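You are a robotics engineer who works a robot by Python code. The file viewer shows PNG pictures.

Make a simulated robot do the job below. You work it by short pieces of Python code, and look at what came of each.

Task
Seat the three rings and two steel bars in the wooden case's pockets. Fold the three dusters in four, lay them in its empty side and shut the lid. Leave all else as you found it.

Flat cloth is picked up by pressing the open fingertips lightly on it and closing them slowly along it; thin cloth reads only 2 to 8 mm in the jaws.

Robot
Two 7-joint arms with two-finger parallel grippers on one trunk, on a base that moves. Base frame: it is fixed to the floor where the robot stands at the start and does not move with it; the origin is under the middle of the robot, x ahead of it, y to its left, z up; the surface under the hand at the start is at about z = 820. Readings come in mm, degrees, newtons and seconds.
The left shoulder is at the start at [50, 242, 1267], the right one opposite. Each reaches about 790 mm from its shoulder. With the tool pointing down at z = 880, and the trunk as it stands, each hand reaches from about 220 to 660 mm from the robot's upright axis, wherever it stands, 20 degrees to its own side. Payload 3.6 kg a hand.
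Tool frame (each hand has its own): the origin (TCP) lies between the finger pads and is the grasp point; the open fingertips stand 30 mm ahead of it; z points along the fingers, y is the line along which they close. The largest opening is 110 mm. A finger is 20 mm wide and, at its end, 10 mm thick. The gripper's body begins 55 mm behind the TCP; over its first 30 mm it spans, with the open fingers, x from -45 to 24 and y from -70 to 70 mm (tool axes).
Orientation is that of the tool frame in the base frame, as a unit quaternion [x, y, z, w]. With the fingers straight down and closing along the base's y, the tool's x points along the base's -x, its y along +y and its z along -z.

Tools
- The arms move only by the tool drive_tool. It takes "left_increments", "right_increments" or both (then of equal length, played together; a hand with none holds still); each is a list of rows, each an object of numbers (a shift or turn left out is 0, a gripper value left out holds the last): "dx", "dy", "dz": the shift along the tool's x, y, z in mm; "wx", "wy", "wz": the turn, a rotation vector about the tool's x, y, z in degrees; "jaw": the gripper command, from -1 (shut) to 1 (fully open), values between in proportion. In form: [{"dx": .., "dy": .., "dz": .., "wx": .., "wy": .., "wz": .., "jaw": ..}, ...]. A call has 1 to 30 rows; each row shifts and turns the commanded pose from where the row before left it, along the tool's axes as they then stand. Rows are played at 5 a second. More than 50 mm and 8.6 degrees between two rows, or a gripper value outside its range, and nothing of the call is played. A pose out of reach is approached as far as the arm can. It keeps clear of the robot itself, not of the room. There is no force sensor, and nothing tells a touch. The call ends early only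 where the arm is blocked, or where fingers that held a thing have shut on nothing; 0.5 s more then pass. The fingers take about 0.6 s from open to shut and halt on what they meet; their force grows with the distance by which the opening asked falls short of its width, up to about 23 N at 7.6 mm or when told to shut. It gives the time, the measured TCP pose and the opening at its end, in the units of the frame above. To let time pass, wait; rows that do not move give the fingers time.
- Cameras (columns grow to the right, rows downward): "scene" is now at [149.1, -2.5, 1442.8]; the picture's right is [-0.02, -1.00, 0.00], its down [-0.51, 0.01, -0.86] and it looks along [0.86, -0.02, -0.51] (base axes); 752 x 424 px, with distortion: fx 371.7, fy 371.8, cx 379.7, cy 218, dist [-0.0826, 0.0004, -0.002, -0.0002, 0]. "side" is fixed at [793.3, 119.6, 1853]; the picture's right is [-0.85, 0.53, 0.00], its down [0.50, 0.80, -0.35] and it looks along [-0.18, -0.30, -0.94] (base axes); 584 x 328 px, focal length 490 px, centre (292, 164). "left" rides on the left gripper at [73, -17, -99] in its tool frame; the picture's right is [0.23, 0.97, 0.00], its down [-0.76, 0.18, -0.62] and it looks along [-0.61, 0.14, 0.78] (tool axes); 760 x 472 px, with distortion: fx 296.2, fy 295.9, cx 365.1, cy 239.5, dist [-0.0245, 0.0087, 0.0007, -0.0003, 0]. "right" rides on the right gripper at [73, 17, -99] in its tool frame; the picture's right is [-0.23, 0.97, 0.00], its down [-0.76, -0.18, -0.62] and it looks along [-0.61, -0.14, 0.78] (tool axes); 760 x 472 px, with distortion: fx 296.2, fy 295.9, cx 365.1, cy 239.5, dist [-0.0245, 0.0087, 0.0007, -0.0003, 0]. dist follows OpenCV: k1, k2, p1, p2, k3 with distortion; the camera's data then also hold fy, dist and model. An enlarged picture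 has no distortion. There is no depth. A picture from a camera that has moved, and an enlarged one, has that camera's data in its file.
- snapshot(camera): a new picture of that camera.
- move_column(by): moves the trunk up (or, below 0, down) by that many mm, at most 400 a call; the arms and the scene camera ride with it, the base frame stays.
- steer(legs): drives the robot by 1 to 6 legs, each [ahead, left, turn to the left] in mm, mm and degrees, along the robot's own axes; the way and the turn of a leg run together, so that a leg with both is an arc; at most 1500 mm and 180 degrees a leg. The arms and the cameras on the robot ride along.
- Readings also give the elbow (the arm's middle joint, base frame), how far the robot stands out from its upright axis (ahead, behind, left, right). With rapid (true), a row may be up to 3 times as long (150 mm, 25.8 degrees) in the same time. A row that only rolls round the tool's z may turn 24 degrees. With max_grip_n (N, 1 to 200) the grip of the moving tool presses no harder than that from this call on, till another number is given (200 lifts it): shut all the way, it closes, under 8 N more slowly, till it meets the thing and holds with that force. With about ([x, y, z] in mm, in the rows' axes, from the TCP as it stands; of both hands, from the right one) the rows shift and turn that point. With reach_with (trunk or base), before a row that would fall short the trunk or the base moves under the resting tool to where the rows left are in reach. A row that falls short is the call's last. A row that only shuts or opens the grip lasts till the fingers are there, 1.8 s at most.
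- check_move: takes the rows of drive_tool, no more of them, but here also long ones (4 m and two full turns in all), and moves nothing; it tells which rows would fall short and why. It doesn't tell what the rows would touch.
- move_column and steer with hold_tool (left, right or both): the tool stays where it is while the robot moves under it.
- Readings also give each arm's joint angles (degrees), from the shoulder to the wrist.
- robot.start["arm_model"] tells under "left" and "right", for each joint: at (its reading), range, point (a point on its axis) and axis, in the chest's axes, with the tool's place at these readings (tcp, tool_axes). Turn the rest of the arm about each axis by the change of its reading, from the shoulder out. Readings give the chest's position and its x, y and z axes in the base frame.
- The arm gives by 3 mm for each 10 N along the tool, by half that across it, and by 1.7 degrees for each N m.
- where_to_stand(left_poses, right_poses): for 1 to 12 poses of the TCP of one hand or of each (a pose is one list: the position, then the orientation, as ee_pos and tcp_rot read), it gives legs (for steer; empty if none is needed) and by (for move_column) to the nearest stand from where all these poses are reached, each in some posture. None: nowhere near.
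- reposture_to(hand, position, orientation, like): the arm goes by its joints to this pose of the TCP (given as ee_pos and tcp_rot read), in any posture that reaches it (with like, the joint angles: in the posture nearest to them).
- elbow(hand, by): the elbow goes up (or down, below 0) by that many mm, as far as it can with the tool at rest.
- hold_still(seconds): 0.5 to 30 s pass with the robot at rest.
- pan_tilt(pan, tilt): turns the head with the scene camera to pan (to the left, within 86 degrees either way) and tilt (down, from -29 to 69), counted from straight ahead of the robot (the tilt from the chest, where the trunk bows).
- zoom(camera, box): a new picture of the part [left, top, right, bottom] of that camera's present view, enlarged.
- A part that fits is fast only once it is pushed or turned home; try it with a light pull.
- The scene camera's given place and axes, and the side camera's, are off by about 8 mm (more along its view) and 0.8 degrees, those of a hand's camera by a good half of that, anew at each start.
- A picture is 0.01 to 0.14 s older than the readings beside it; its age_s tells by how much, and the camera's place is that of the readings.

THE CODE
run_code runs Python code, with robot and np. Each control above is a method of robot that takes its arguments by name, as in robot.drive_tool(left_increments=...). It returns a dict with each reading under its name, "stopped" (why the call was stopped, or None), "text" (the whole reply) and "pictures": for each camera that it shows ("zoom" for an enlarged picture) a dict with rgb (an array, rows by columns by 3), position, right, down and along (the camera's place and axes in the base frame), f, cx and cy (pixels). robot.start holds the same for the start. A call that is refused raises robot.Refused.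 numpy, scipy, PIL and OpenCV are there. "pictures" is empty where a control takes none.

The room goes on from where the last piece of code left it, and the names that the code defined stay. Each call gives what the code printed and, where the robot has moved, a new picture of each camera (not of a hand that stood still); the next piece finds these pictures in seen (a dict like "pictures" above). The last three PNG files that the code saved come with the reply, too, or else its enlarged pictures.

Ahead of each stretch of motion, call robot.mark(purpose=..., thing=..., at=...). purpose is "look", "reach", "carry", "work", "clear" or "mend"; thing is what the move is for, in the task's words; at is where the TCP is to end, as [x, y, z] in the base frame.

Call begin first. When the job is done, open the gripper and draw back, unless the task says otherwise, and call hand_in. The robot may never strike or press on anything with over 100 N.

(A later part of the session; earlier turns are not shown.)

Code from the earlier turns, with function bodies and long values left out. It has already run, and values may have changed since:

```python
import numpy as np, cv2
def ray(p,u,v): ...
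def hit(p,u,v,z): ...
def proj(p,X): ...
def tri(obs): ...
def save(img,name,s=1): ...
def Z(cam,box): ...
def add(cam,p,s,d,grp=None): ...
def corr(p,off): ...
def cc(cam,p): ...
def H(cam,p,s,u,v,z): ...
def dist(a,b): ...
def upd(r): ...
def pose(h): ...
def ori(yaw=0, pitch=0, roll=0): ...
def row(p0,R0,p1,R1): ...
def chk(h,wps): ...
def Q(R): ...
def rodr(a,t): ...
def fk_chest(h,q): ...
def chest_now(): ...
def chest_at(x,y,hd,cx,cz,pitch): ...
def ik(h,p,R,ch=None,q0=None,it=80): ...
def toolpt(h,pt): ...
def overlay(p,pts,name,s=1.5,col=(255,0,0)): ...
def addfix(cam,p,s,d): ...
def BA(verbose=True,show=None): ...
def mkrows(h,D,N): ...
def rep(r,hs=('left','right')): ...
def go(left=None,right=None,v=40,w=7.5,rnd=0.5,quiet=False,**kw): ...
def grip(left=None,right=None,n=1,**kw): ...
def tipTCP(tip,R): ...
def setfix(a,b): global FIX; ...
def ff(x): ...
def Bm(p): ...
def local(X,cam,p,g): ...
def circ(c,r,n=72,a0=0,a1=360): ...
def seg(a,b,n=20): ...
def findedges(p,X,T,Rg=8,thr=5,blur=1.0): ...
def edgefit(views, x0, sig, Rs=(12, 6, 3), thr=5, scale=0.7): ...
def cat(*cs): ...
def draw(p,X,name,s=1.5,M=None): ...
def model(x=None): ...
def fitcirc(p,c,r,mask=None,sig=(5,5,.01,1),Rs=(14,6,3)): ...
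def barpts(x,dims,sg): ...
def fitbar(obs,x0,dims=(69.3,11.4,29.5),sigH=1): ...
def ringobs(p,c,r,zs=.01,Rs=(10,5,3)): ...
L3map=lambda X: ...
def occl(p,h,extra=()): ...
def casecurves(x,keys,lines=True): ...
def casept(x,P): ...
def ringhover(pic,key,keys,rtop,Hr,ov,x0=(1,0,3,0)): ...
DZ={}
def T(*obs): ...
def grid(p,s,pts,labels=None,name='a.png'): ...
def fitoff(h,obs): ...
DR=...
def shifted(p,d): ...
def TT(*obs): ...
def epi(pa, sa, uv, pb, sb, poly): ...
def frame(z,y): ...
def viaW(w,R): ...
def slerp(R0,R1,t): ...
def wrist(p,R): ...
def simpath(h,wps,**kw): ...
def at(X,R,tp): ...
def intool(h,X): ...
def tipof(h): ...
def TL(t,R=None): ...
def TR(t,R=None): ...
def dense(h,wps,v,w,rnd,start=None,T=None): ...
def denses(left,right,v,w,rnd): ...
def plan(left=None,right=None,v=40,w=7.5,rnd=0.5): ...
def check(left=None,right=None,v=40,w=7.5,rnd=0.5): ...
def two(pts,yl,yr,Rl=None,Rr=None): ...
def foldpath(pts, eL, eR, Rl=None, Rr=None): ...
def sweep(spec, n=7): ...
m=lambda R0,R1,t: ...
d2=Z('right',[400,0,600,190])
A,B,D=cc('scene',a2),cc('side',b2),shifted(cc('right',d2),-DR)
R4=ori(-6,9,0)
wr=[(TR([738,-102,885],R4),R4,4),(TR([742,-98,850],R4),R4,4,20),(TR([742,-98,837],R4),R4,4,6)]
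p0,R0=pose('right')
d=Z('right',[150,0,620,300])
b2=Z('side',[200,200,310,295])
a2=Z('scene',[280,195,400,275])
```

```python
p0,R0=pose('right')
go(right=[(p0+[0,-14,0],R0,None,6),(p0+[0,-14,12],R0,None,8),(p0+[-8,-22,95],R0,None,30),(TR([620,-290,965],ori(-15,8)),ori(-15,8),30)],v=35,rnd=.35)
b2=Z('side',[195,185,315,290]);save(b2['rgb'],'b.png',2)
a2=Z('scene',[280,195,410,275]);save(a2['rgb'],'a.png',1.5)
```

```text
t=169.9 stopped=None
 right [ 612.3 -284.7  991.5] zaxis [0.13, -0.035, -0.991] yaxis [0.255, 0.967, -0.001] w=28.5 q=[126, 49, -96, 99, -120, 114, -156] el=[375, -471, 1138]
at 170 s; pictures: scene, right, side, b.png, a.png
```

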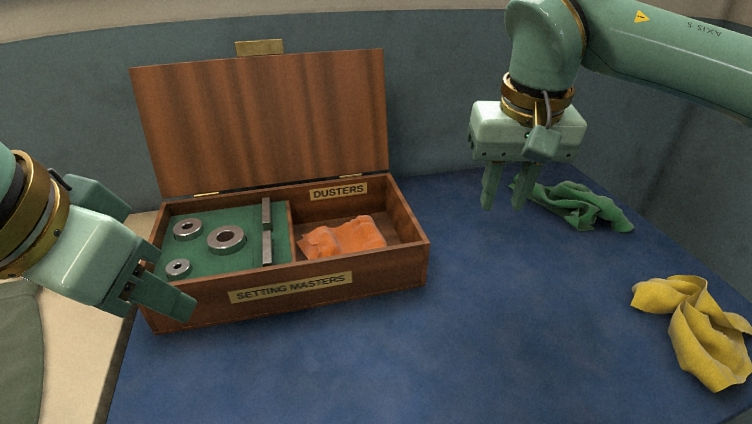

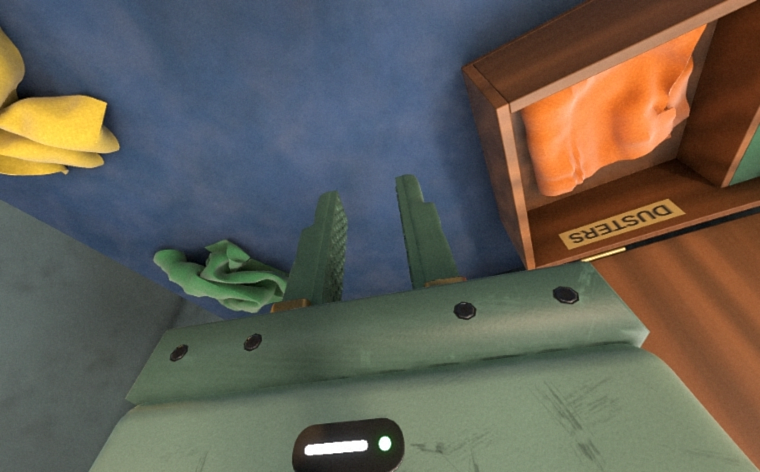

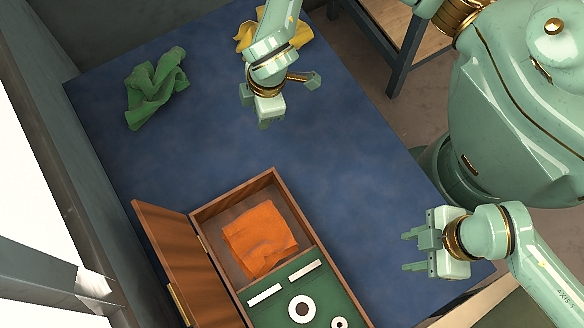

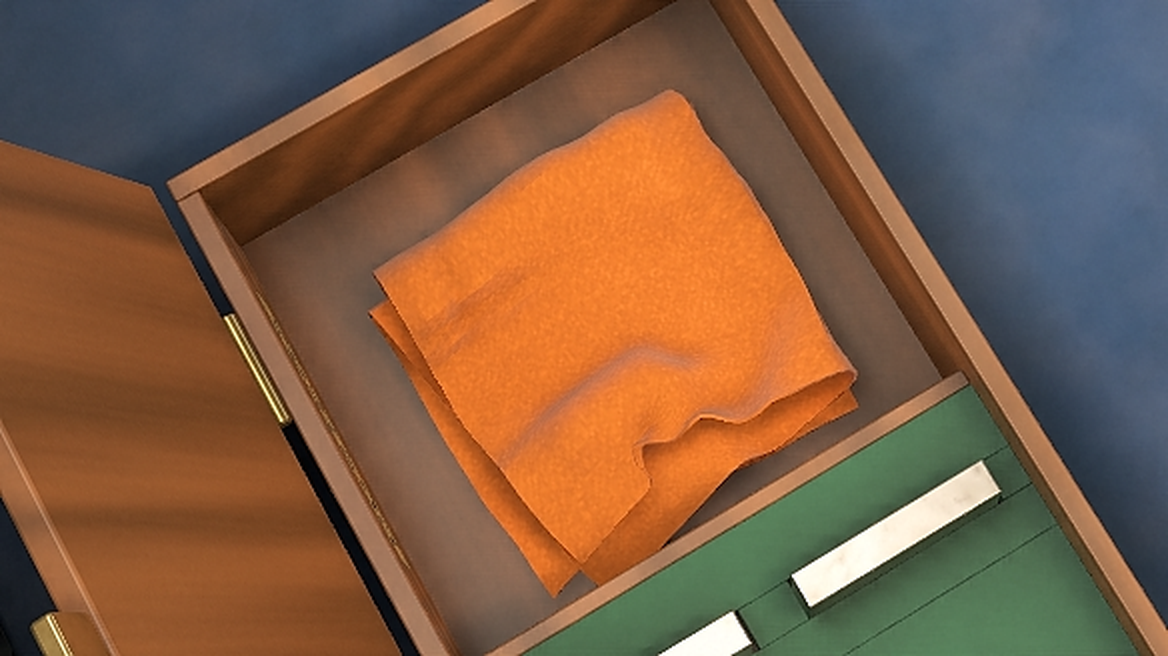

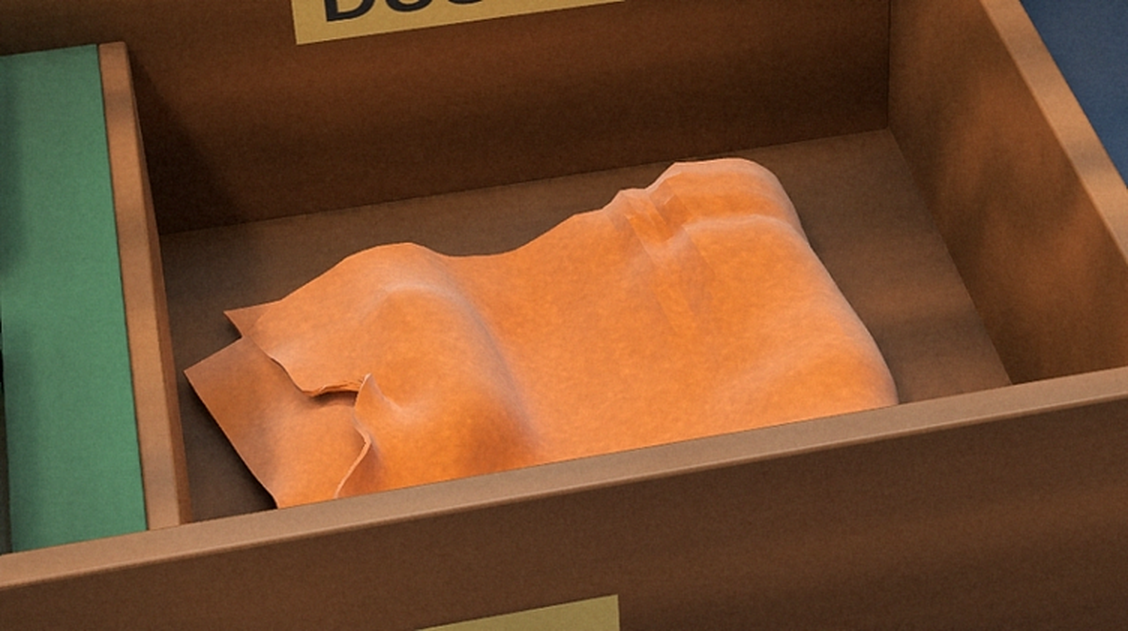

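```python
a=Z('scene',[620,260,752,350]);save(a['rgb'],'a.png',1.5)
d=Z('right',[0,70,150,190]);save(d['rgb'],'c.png',1.5)
save(DZ['y_s']['rgb'],'b.png',2)
```

```text
at 170 s; pictures: a.png, c.png, b.png
```

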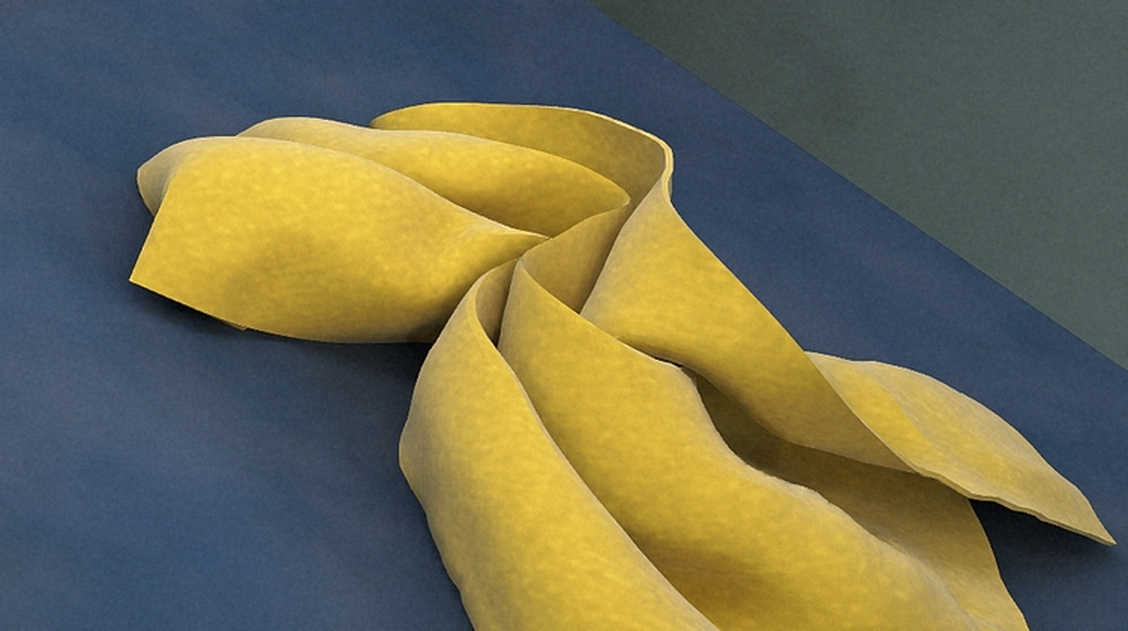

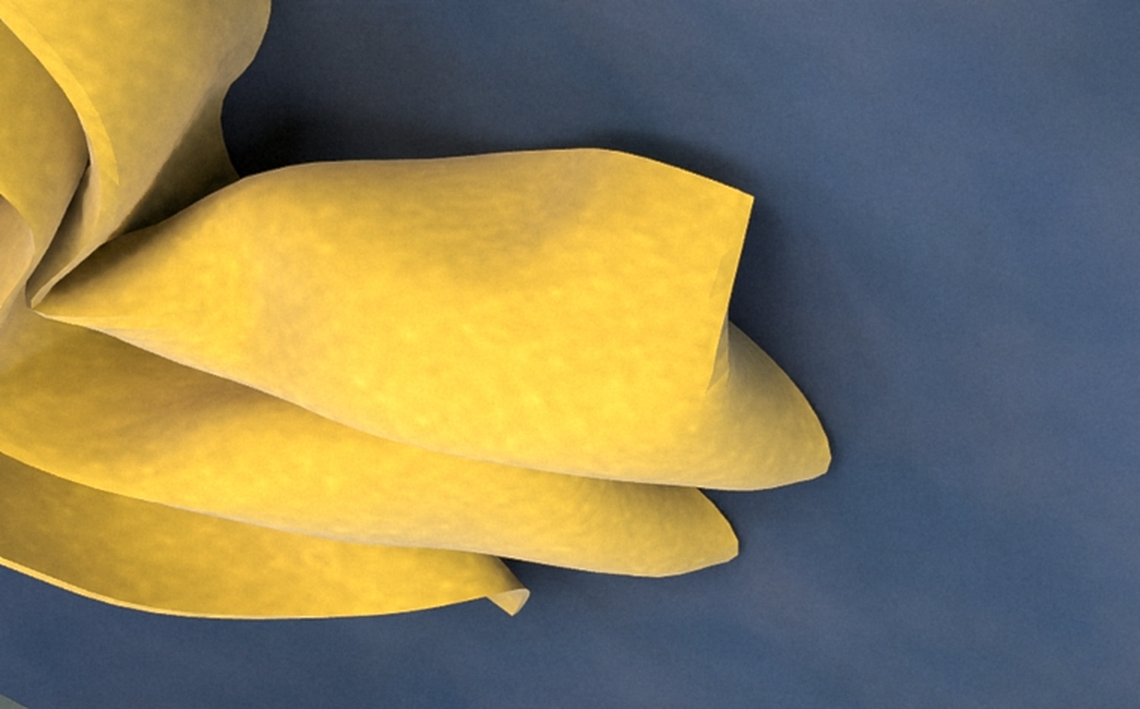

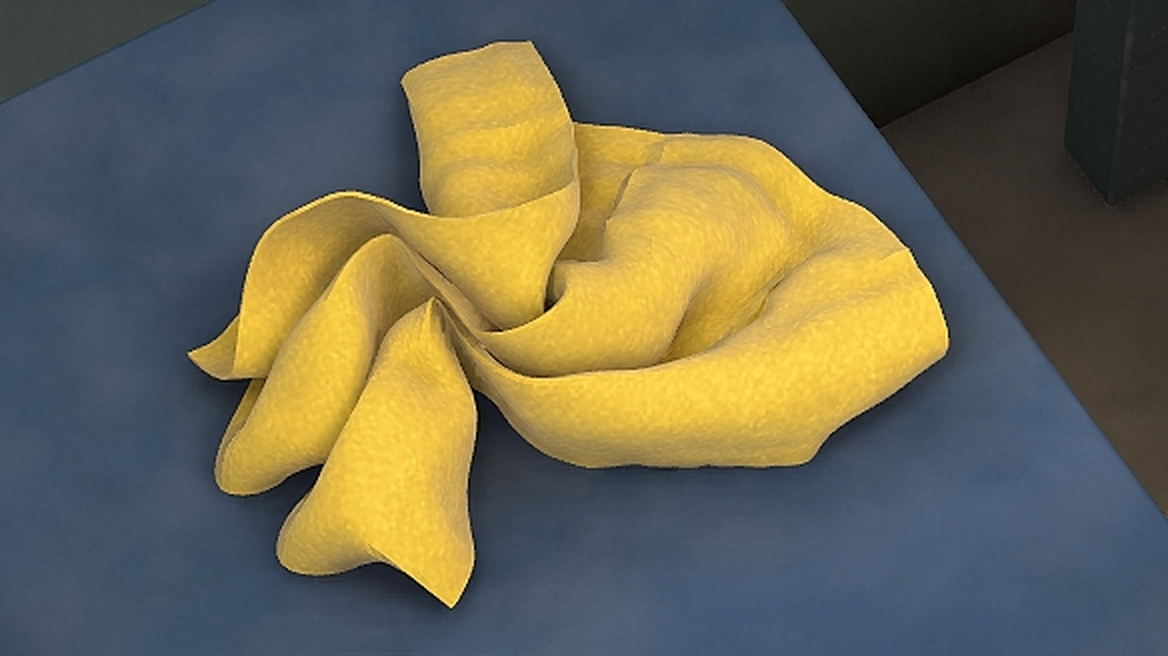

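```python
import inspect
ps=robot.snapshot(camera='scene')['pictures']['scene']; save(ps['rgb'],'sc.png',2)
pd=robot.snapshot(camera='side')['pictures']['side']; save(pd['rgb'],'sd.png',2)
pr=robot.snapshot(camera='right')['pictures']['right']; save(pr['rgb'],'r.png',2)
```

```text
at 170 s; pictures: sc.png, sd.png, r.png
```

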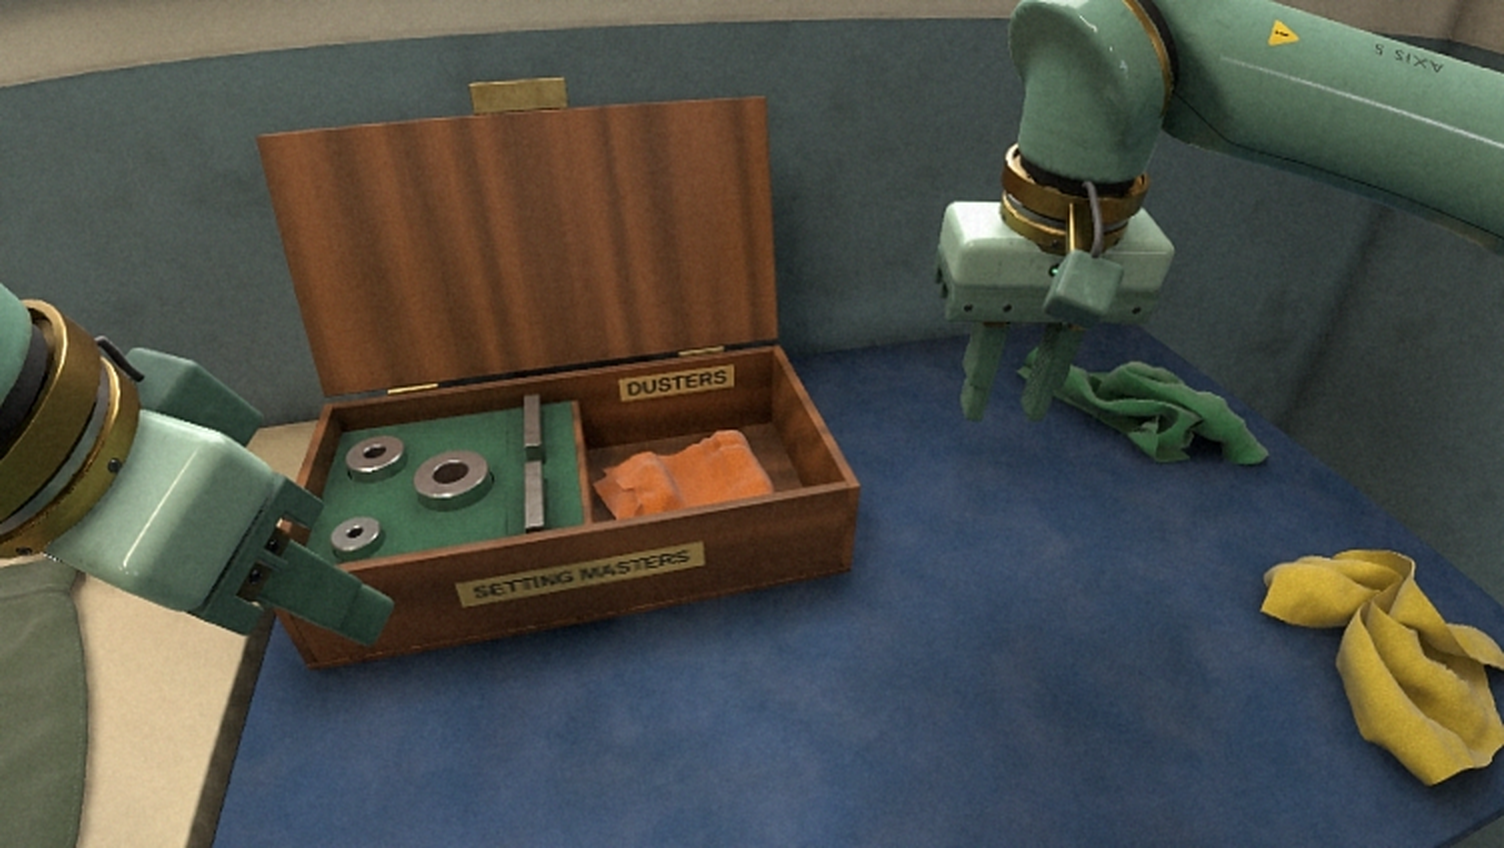

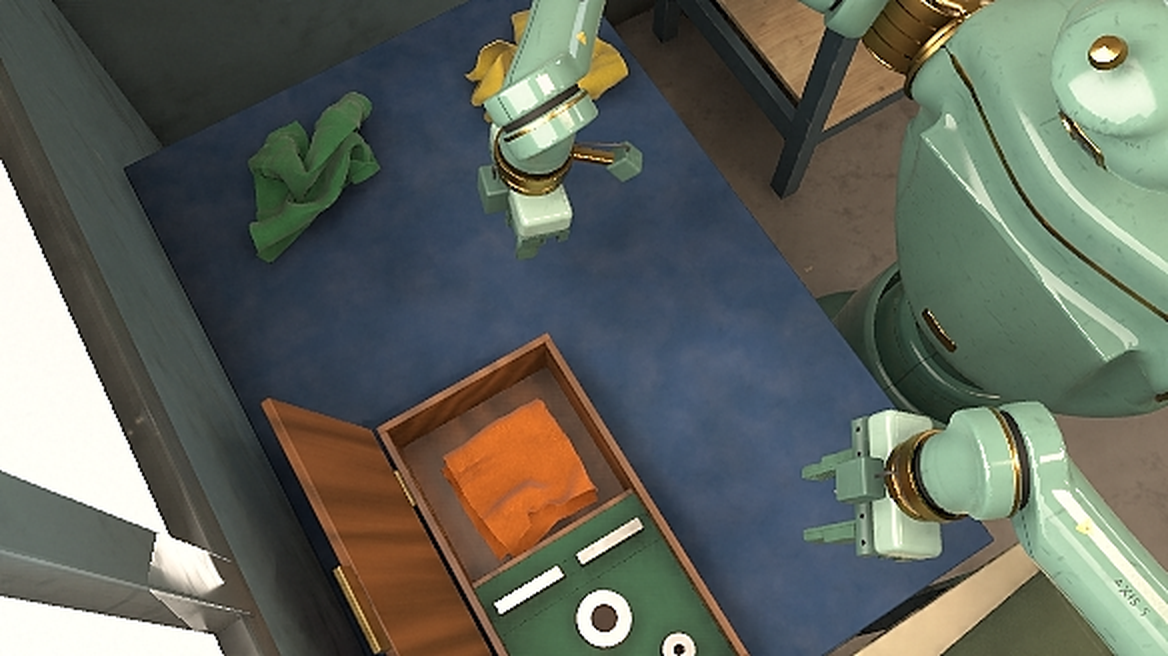

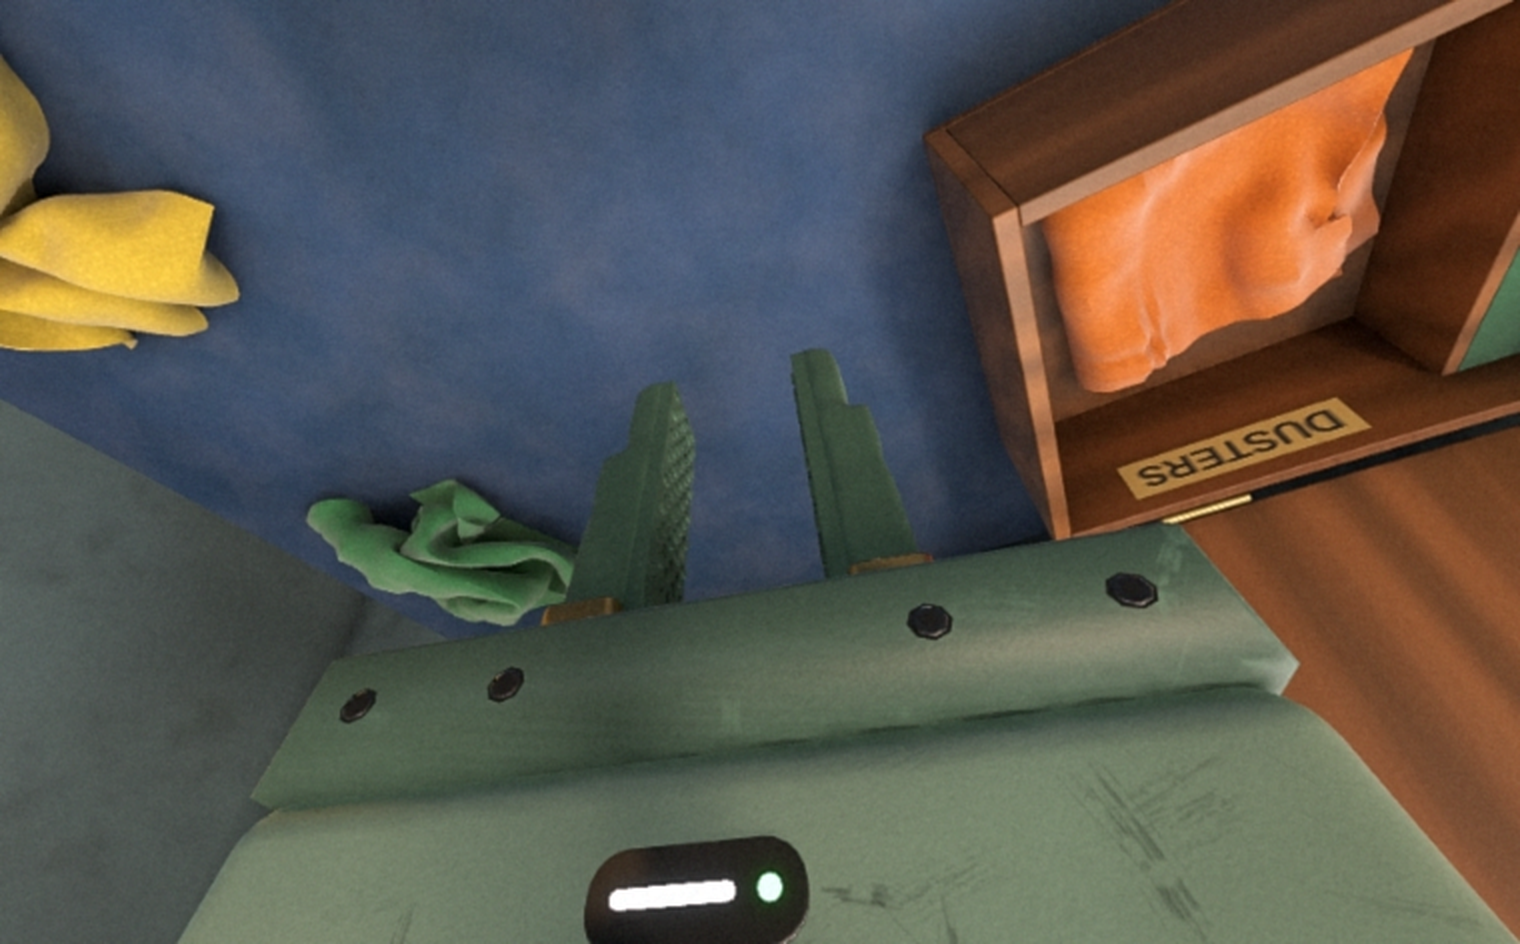

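```python
print(DZ.keys())
for k in DZ:
    try: print(k, DZ[k]['rgb'].shape, np.round(DZ[k]['position']), round(DZ[k]['f']))
    except Exception as e: print(k,type(DZ[k]))
save(DZ['y_s']['rgb'],'a.png',2); save(DZ['y_sc2']['rgb'],'b.png',2); save(DZ['y_r2']['rgb'],'c.png',2)
rep({'clock':170,'stopped':None})
```

```text
dict_keys(['o_sc1', 'g_sc1', 'y_r1', 'o_sc2', 'g_sc2', 'y_sc2', 'y_r2', 'g_l1', 'y_s', 'o_s', 'g_s'])
o_sc1 (421, 752, 3) [ 280.  -14. 1202.] 1604
g_sc1 (421, 752, 3) [ 280.  -14. 1202.] 1425
y_r1 (473, 760, 3) [ 385. -305. 1109.] 687
o_sc2 (421, 752, 3) [ 247. -115. 1202.] 1881
g_sc2 (421, 752, 3) [ 247. -115. 1202.] 1857
y_sc2 (421, 752, 3) [ 247. -115. 1202.] 1310
y_r2 (473, 760, 3) [ 204. -420. 1109.] 1066
g_l1 (473, 760, 3) [ 458. -366.  982.] 956
y_s (328, 584, 3) [ 793.  120. 1853.] 2299
o_s (328, 584, 3) [ 793.  120. 1853.] 1518
g_s (328, 584, 3) [ 793.  120. 1853.] 1659
t=170.0 stopped=None
 left [ 530.8   97.3 1013. ] zaxis [0.347, -0.242, -0.906] yaxis [0.573, 0.82, 0.0] w=44.8 q=[131, 45, -92, 128, 121, -90, 79] el=[414, 428, 1166]
 right [ 612.3 -284.7  991.5] zaxis [0.13, -0.035, -0.991] yaxis [0.255, 0.967, -0.001] w=28.5 q=[126, 49, -96, 99, -120, 114, -156] el=[375, -471, 1138]
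at 170 s; pictures: a.png, b.png, c.png
```

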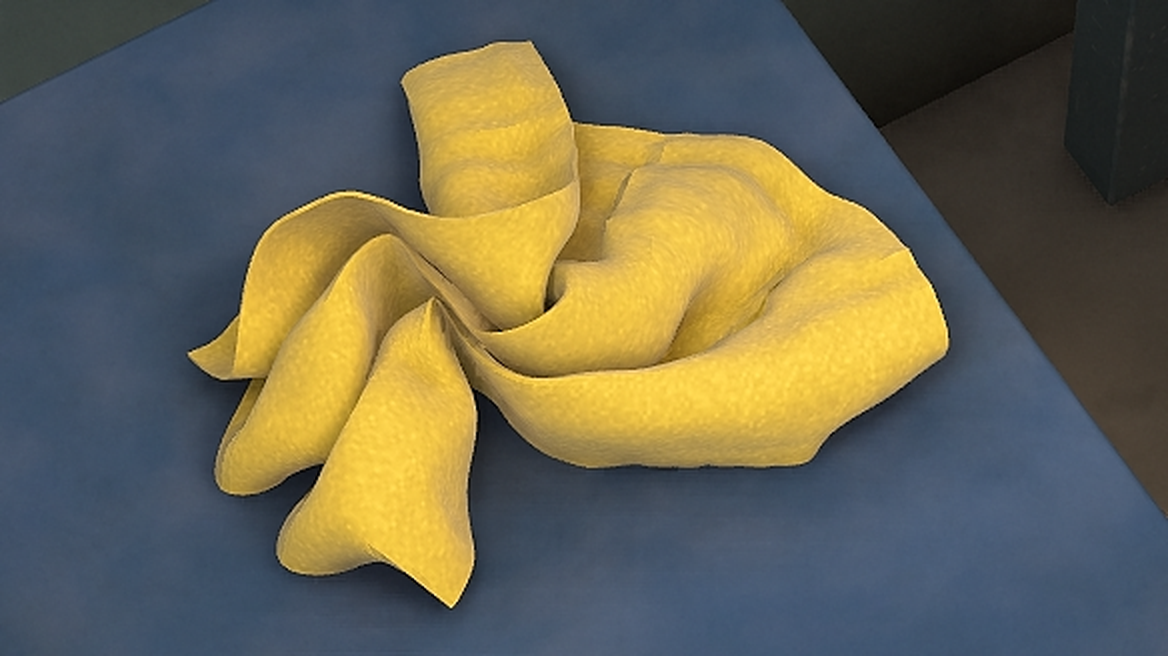

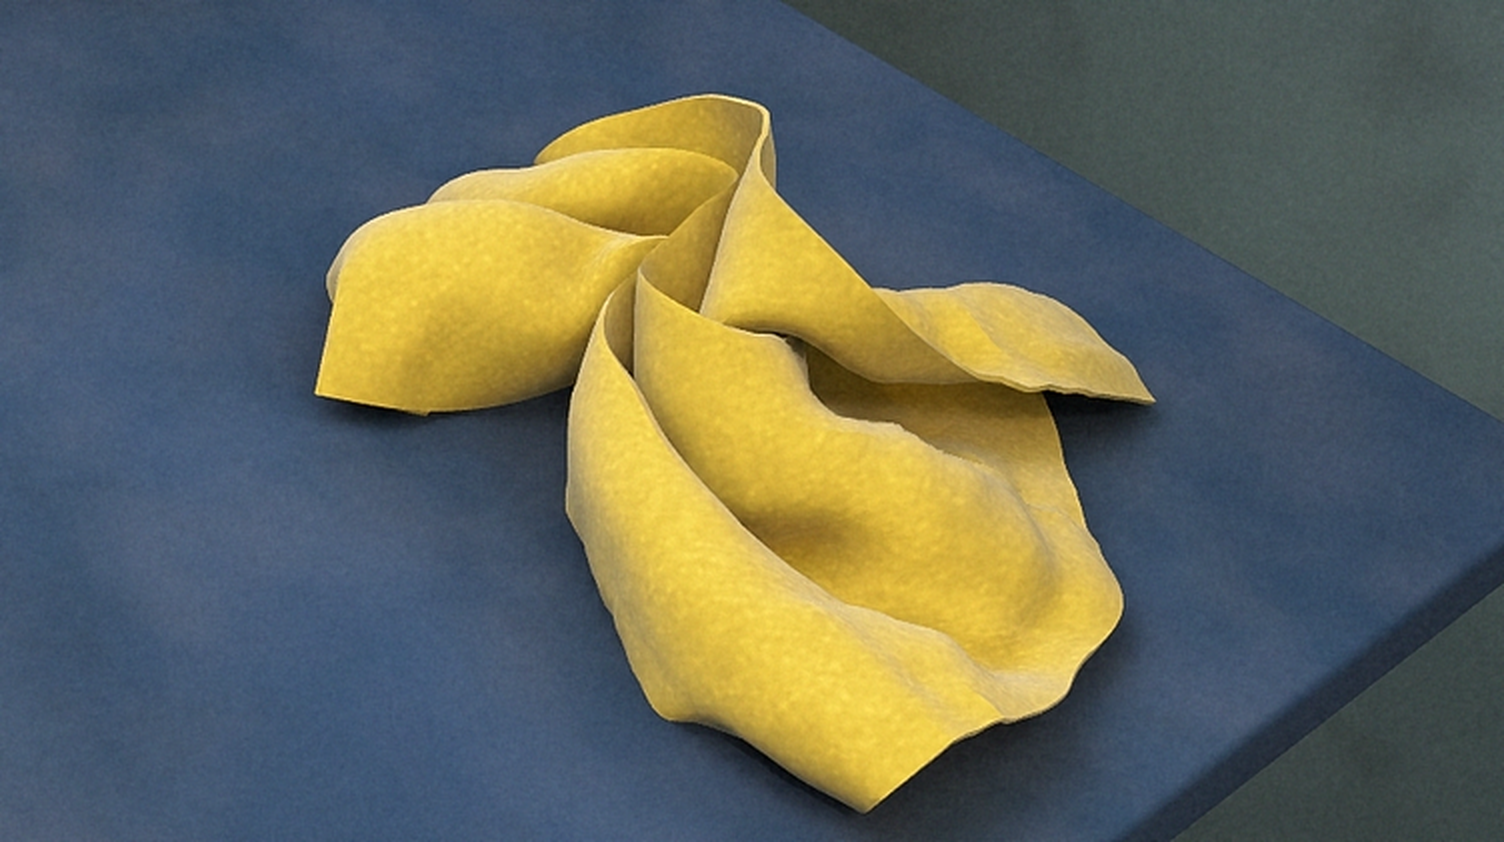

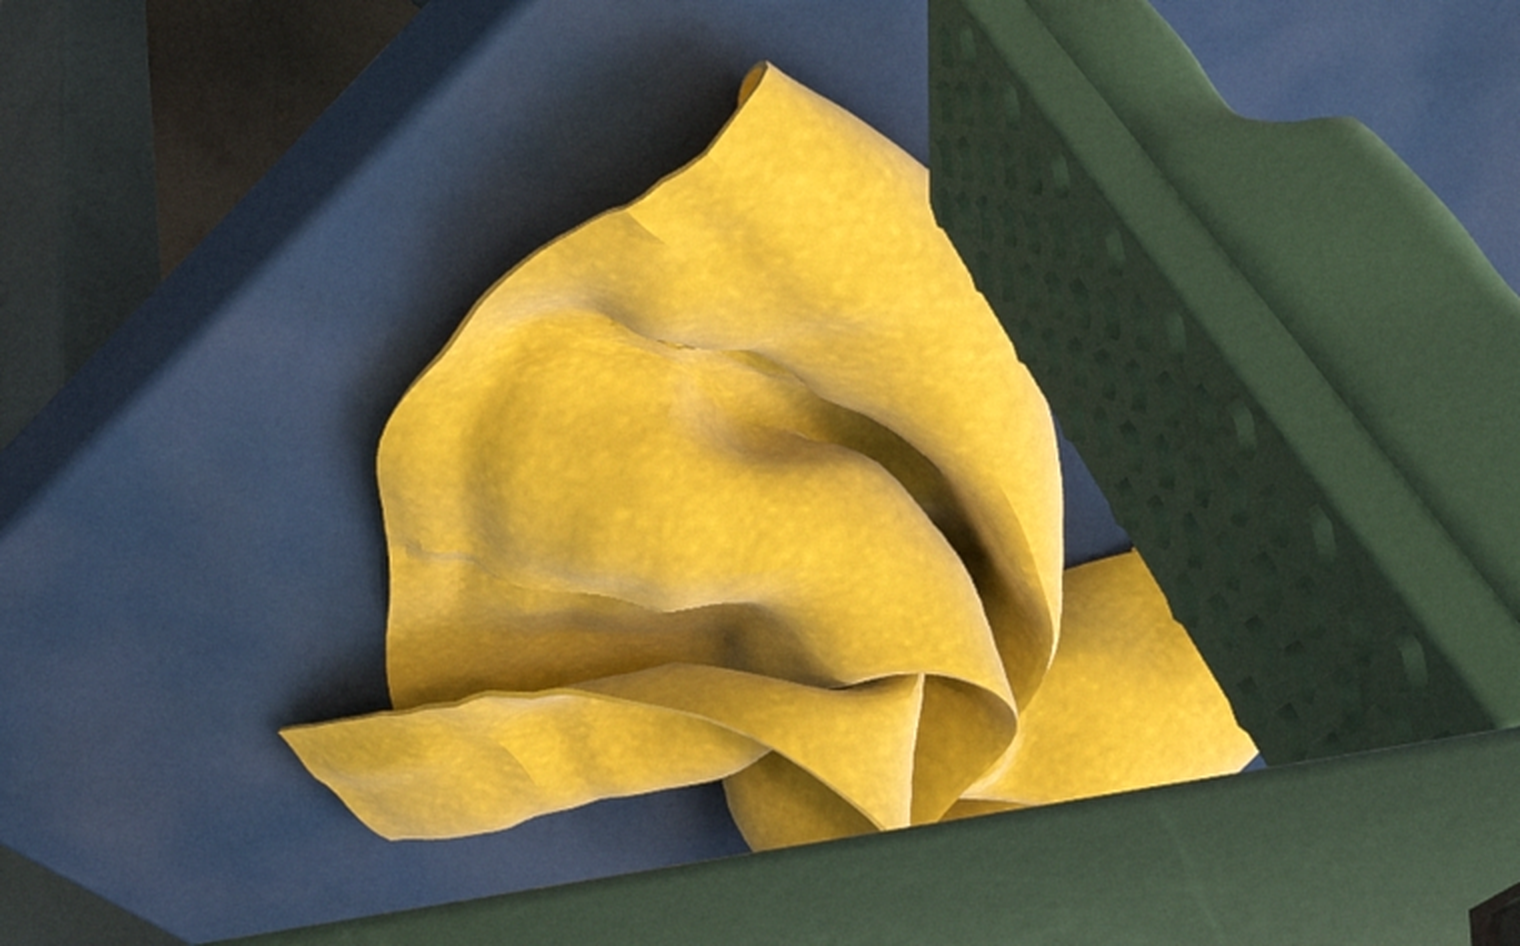

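```python
ys=cc('side',DZ['y_s']); ysc=cc('scene',DZ['y_sc2']); yr2=shifted(cc('right',DZ['y_r2']),-DR)
print('Y2',TT((ys,2,531,41),(ysc,2,1155,402),(yr2,2,279,732)))
print('A',TT((ys,2,403,80),(yr2,2,393,838)))
for uv in [(500,42),(450,55),(545,65),(560,100),(573,125),(578,180),(415,130),(420,190)]:
    print(uv,'z824',H('side',DZ['y_s'],2,*uv,824),'z835',H('side',DZ['y_s'],2,*uv,835))
for uv in [(555,88),(572,122),(578,180)]:
    print(uv,epi(ys,2,uv,yr2,2,[(279,732),(390,712),(490,693),(560,690),(670,665),(830,688)]))
for uv in [(415,130),(420,190)]:
    print(uv,epi(ys,2,uv,yr2,2,[(393,838),(500,828),(600,800),(720,778),(770,752)]))
# wall corner: vertical line seen from the side and the right camera
s=cc('side',pd); r_=shifted(cc('right',pr),-DR)
def vline(p,sc,u,v):
    o,d=ray(p,(u+.5)/sc-.5,(v+.5)/sc-.5);return o[:2],d[:2]/np.linalg.norm(d[:2])
o1,d1=vline(s,2,160,145);o2,d2=vline(r_,2,362,600)
t=np.linalg.solve(np.stack([d1,-d2],1),o2-o1);print('wall corner',o1+d1*t[0])
o3,d3=vline(cc('scene',ps),2,1290,320);t=np.linalg.solve(np.stack([d1,-d3],1),o3-o1);print('wall corner',o1+d1*t[0])
```

```text
Y2 (array([ 404.7, -623.2,  824.3]), [0.2, 0.7, 0.9])
A (array([ 441.6, -630.6,  825.6]), [0.8, 0.8])
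(500, 42) z824 [ 411.9 -627.5  824. ] z835 [ 416.  -619.6  835. ]
(450, 55) z824 [ 425.9 -631.1  824. ] z835 [ 429.8 -623.1  835. ]
(545, 65) z824 [ 405.4 -614.2  824. ] z835 [ 409.5 -606.4  835. ]
(560, 100) z824 [ 407.9 -602.   824. ] z835 [ 412.  -594.3  835. ]
(573, 125) z824 [ 409.2 -592.9  824. ] z835 [ 413.3 -585.4  835. ]
(578, 180) z824 [ 417.5 -576.6  824. ] z835 [ 421.5 -569.2  835. ]
(415, 130) z824 [ 446.9 -614.5  824. ] z835 [ 450.6 -606.7  835. ]
(420, 190) z824 [ 455.8 -596.7  824. ] z835 [ 459.4 -589.1  835. ]
(555, 88) (array([ 411.7, -597.4,  836.5]), np.float64(0.03), (405, 709))
(572, 122) (array([ 416.2, -580.5,  843.5]), np.float64(0.04), (494, 693))
(578, 180) (array([ 426.9, -559.2,  849.9]), np.float64(0.04), (631, 674))
(415, 130) (array([ 450.6, -606.5,  835.3]), np.float64(0.04), (520, 822))
(420, 190) (array([ 459.9, -587.9,  836.8]), np.float64(0.12), (626, 795))
wall corner [  958.6 -1115.4]
wall corner [ 941.2 -983.3]
at 170 s; pictures: none, as the robot has not moved
```

```python
Y2=np.array([404.7,-623.2,824.3]); RY=ori(-58,0,4); dg=np.array([.848,.53,0])
tp=Y2+9*dg
wp=[(TR([470,-530,950],ori(-45,2,2)),ori(-45,2,2),34,40),(TR([tp[0],tp[1],900],RY),RY,34,35),(TR([tp[0],tp[1],852],RY),RY,34,22)]
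simpath('right',wp);check(right=wp)
wp2=wp+[(TR([tp[0],tp[1],822],RY),RY,34,10)]
simpath('right',wp2)
```

```text
right end q [  90.8  104.1  -78.1   97.7 -115.3  100.9 -161.5] elbow end [ 114.3 -553.5 1082. ] min z 1072.0 min x 114.0 max err 1.0
15 rows: every row is in reach
right end q [  95.4  103.5  -86.9   97.5 -114.7   95.4 -159.3] elbow end [ 116.  -554.3 1073.3] min z 1073.0 min x 114.0 max err 0.7
at 170 s; pictures: scene, side
```

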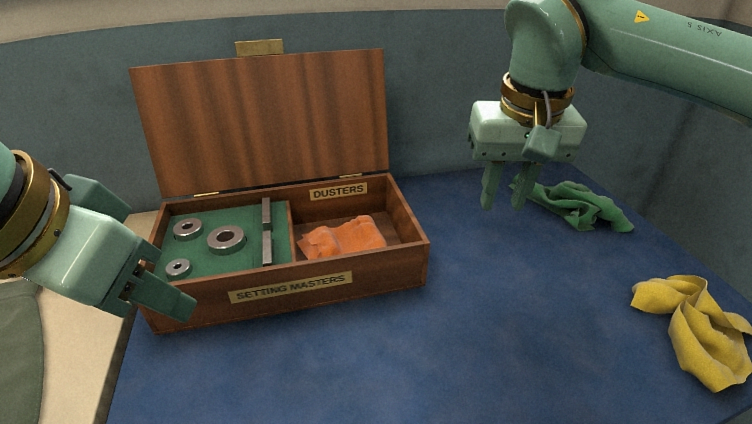

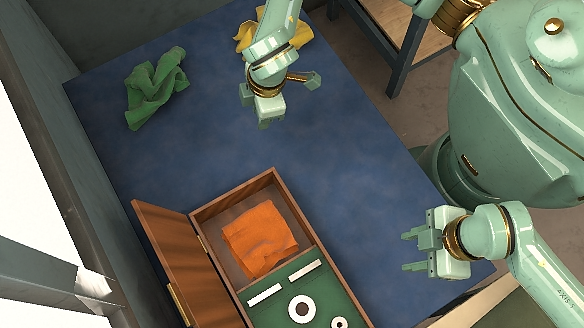

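```python
robot.mark(purpose='reach',thing='yellow duster (corner)',at=[float(x) for x in TR([tp[0],tp[1],822],RY)])
go(right=wp)
z1=Z('right',[250,100,500,255]); save(z1['rgb'],'a.png',2)
z2=Z('side',[225,0,325,56]); save(z2['rgb'],'b.png',2)
```

```text
t=173.1 stopped=None
 right [ 404.  -615.9  878.4] zaxis [0.066, 0.037, -0.997] yaxis [0.846, 0.528, 0.075] w=34.4 q=[121, 105, -100, 98, -127, 111, -166] el=[111, -553, 1046]
at 173 s; pictures: scene, right, side, a.png, b.png
```

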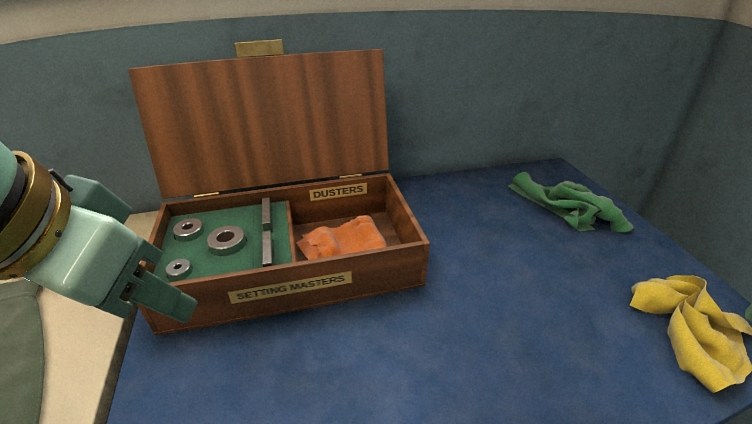

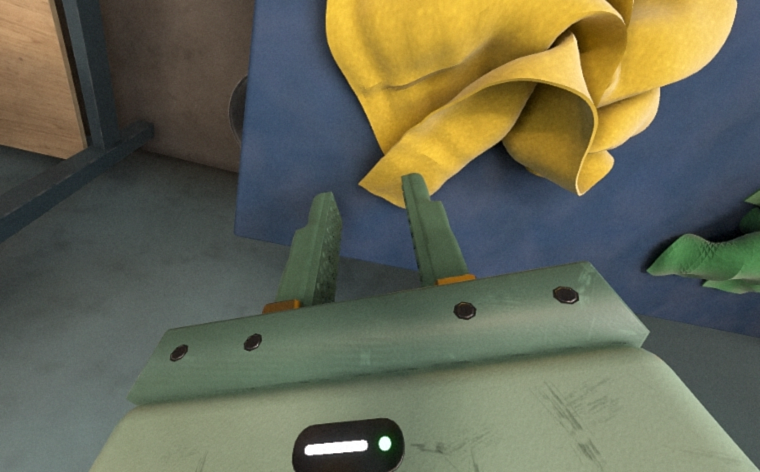

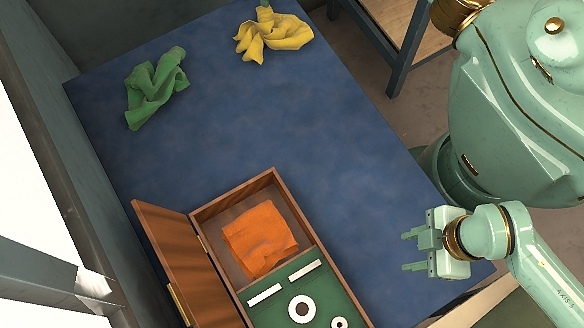

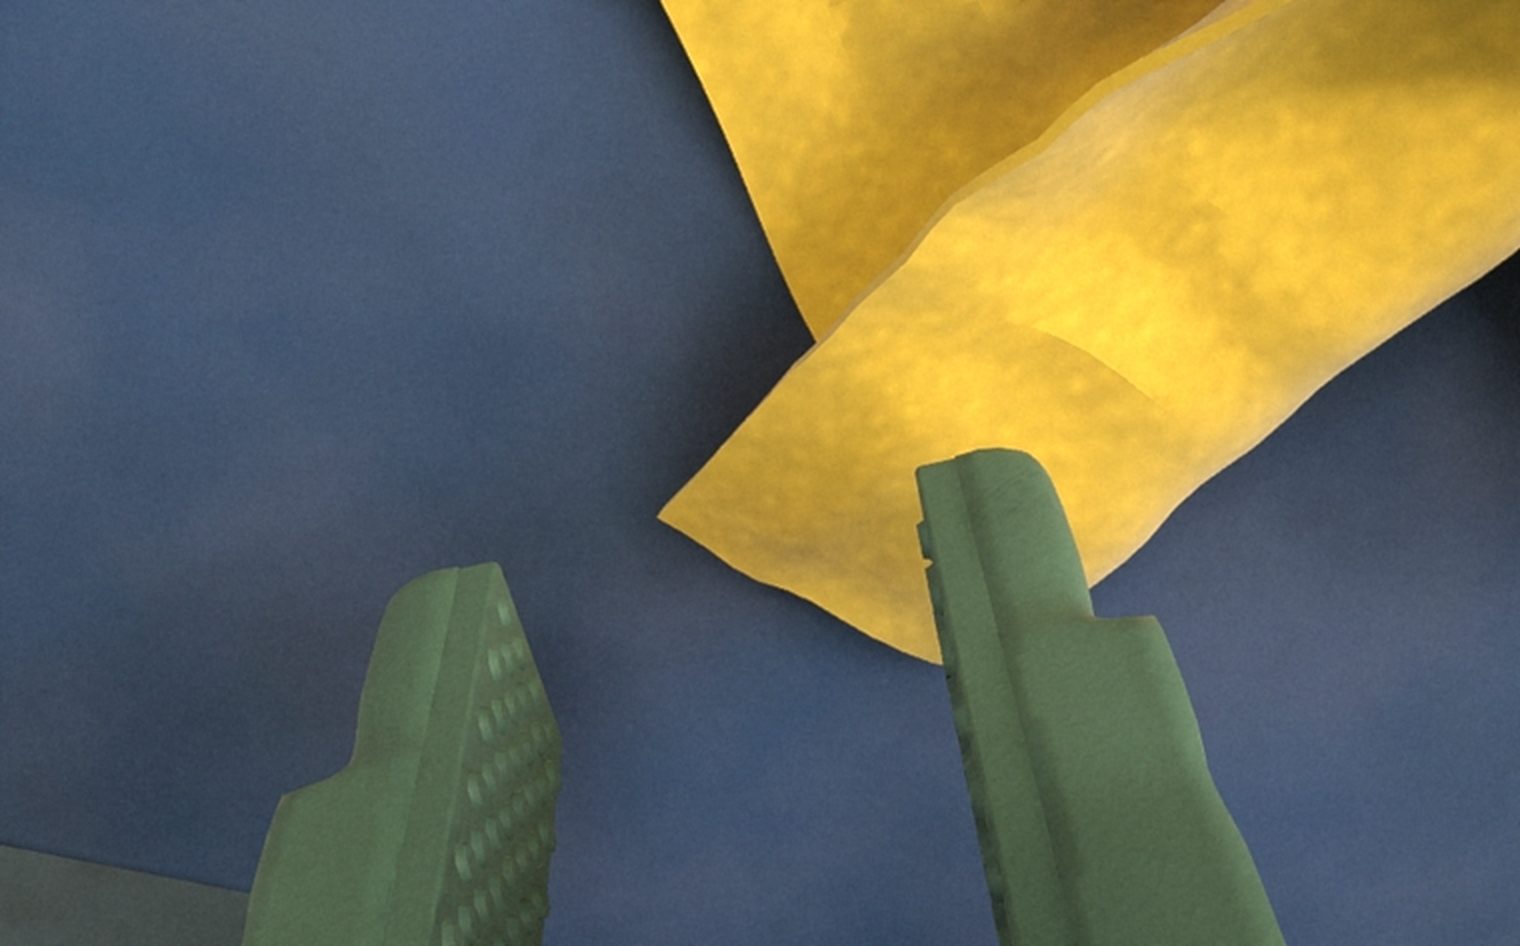

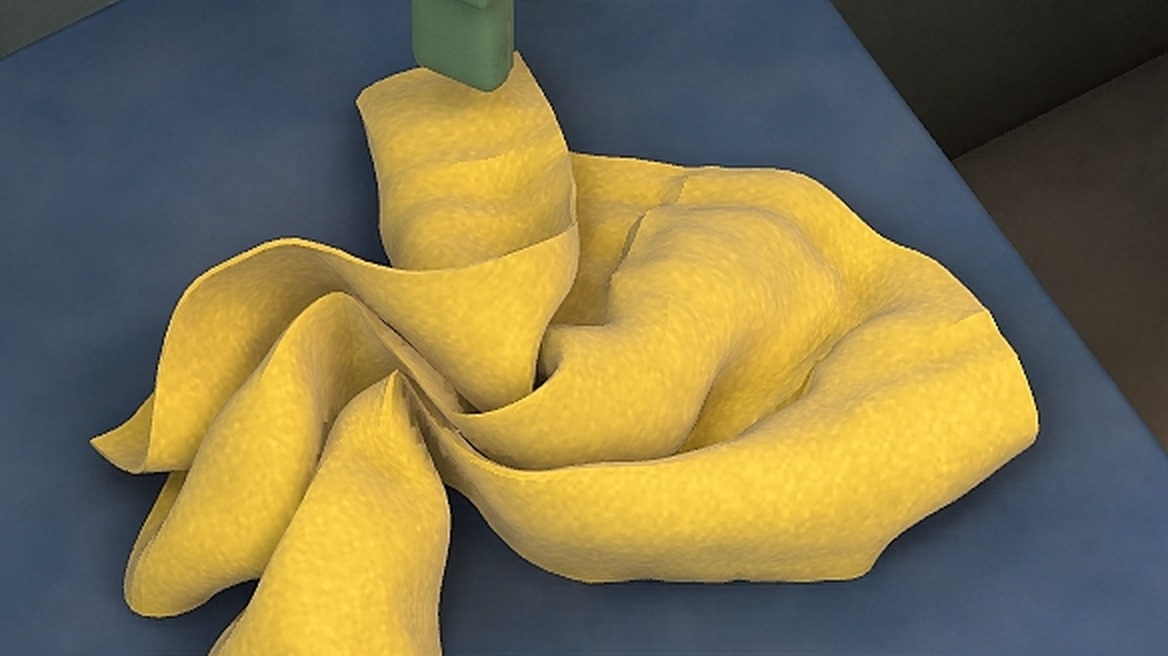

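```python
zr=cc('right',z1)
p,R=pose('right');tipT=toolpt('right',[0,0,30]);yh=R.apply([0,1,0]);yh[2]=0;yh/=np.linalg.norm(yh);xh=np.array([yh[1],-yh[0],0])
for nm,uv,zz in [('corner',(657,516),821.5),('corner',(657,516),823),('low1',(662,2),821),('low2',(740,165),821),('low3',(815,340),821),('A',(945,664),822)]:
    X=H('right',z1,2,*uv,zz);print(nm,X,'along y',round((X-tipT)@yh,1),'fwd',round((X-tipT)@xh,1))
print(TT((shifted(zr,-DR),2,657,516),(cc('side',z2),2,517,51)),TT((shifted(zr,-DR),2,657,516),(yr2,2,279,732)))
print(tipT)
# finger tip corners as seen
grid(zr,2,[toolpt('right',[10,17.2,30]),toolpt('right',[10,-17.2,30]),toolpt('right',[-10,-17.2,30])],name='a.png')
```

```text
corner [ 401.7 -619.6  821.5] along y -6.2 fwd 1.8
corner [ 401.4 -618.9  823. ] along y -6.1 fwd 1.0
low1 [ 388.  -573.5  821. ] along y 6.6 fwd -44.6
low2 [ 398.7 -584.4  821. ] along y 9.9 fwd -29.6
low3 [ 410.9 -597.9  821. ] along y 13.2 fwd -11.7
A [ 437.  -627.9  822. ] along y 19.4 fwd 27.6
(array([ 405.6, -622.1,  826.5]), [0.5, 0.5]) (array([ 406.4, -624.6,  823.1]), [0.4, 0.4])
[ 406.  -614.8  848.5]
at 173 s; pictures: a.png
```

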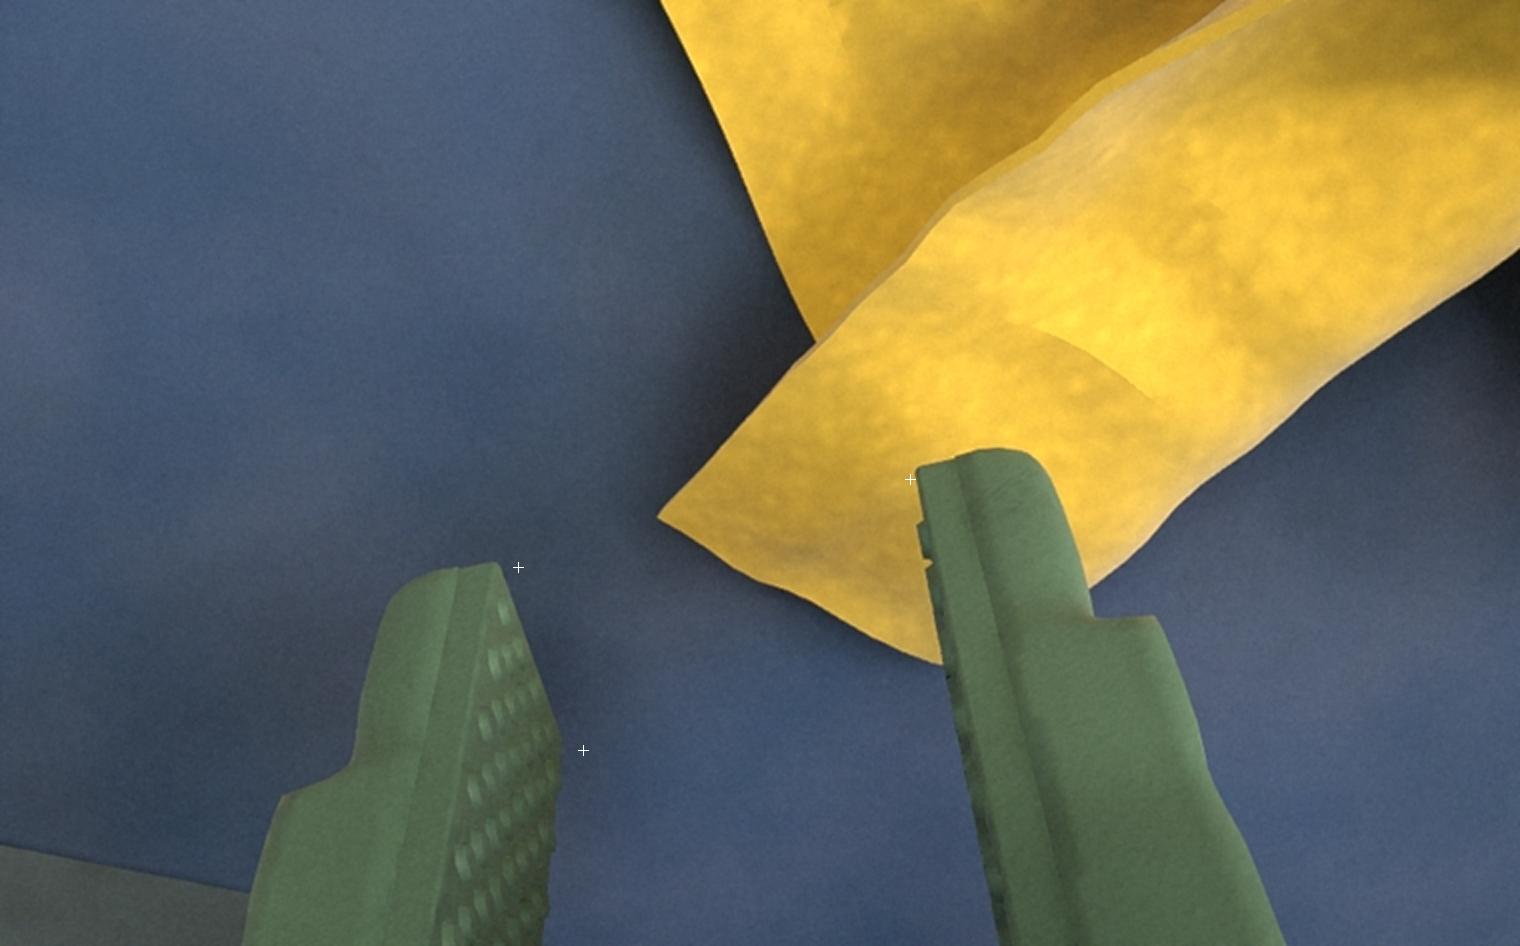

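```python
RY=ori(-58,0,5)
t0=tipT-0.5*yh+1.5*xh
go(right=[(tipTCP([t0[0],t0[1],828],RY),RY,30,16),(tipTCP([t0[0],t0[1],819.8],RY),RY,30,5)])
print(toolpt('right',[0,0,30]))
z1=Z('right',[250,100,500,255]); save(z1['rgb'],'a.png',2)
z2=Z('side',[235,0,305,40]); save(z2['rgb'],'b.png',2)
```

```text
t=174.4 stopped=None
 right [ 404.6 -616.5  850.6] zaxis [0.066, 0.045, -0.997] yaxis [0.846, 0.526, 0.08] w=31.4 q=[120, 105, -105, 97, -123, 104, -163] el=[111, -553, 1044]
[ 406.6 -615.1  820.7]
at 174 s; pictures: scene, right, side, a.png, b.png
```

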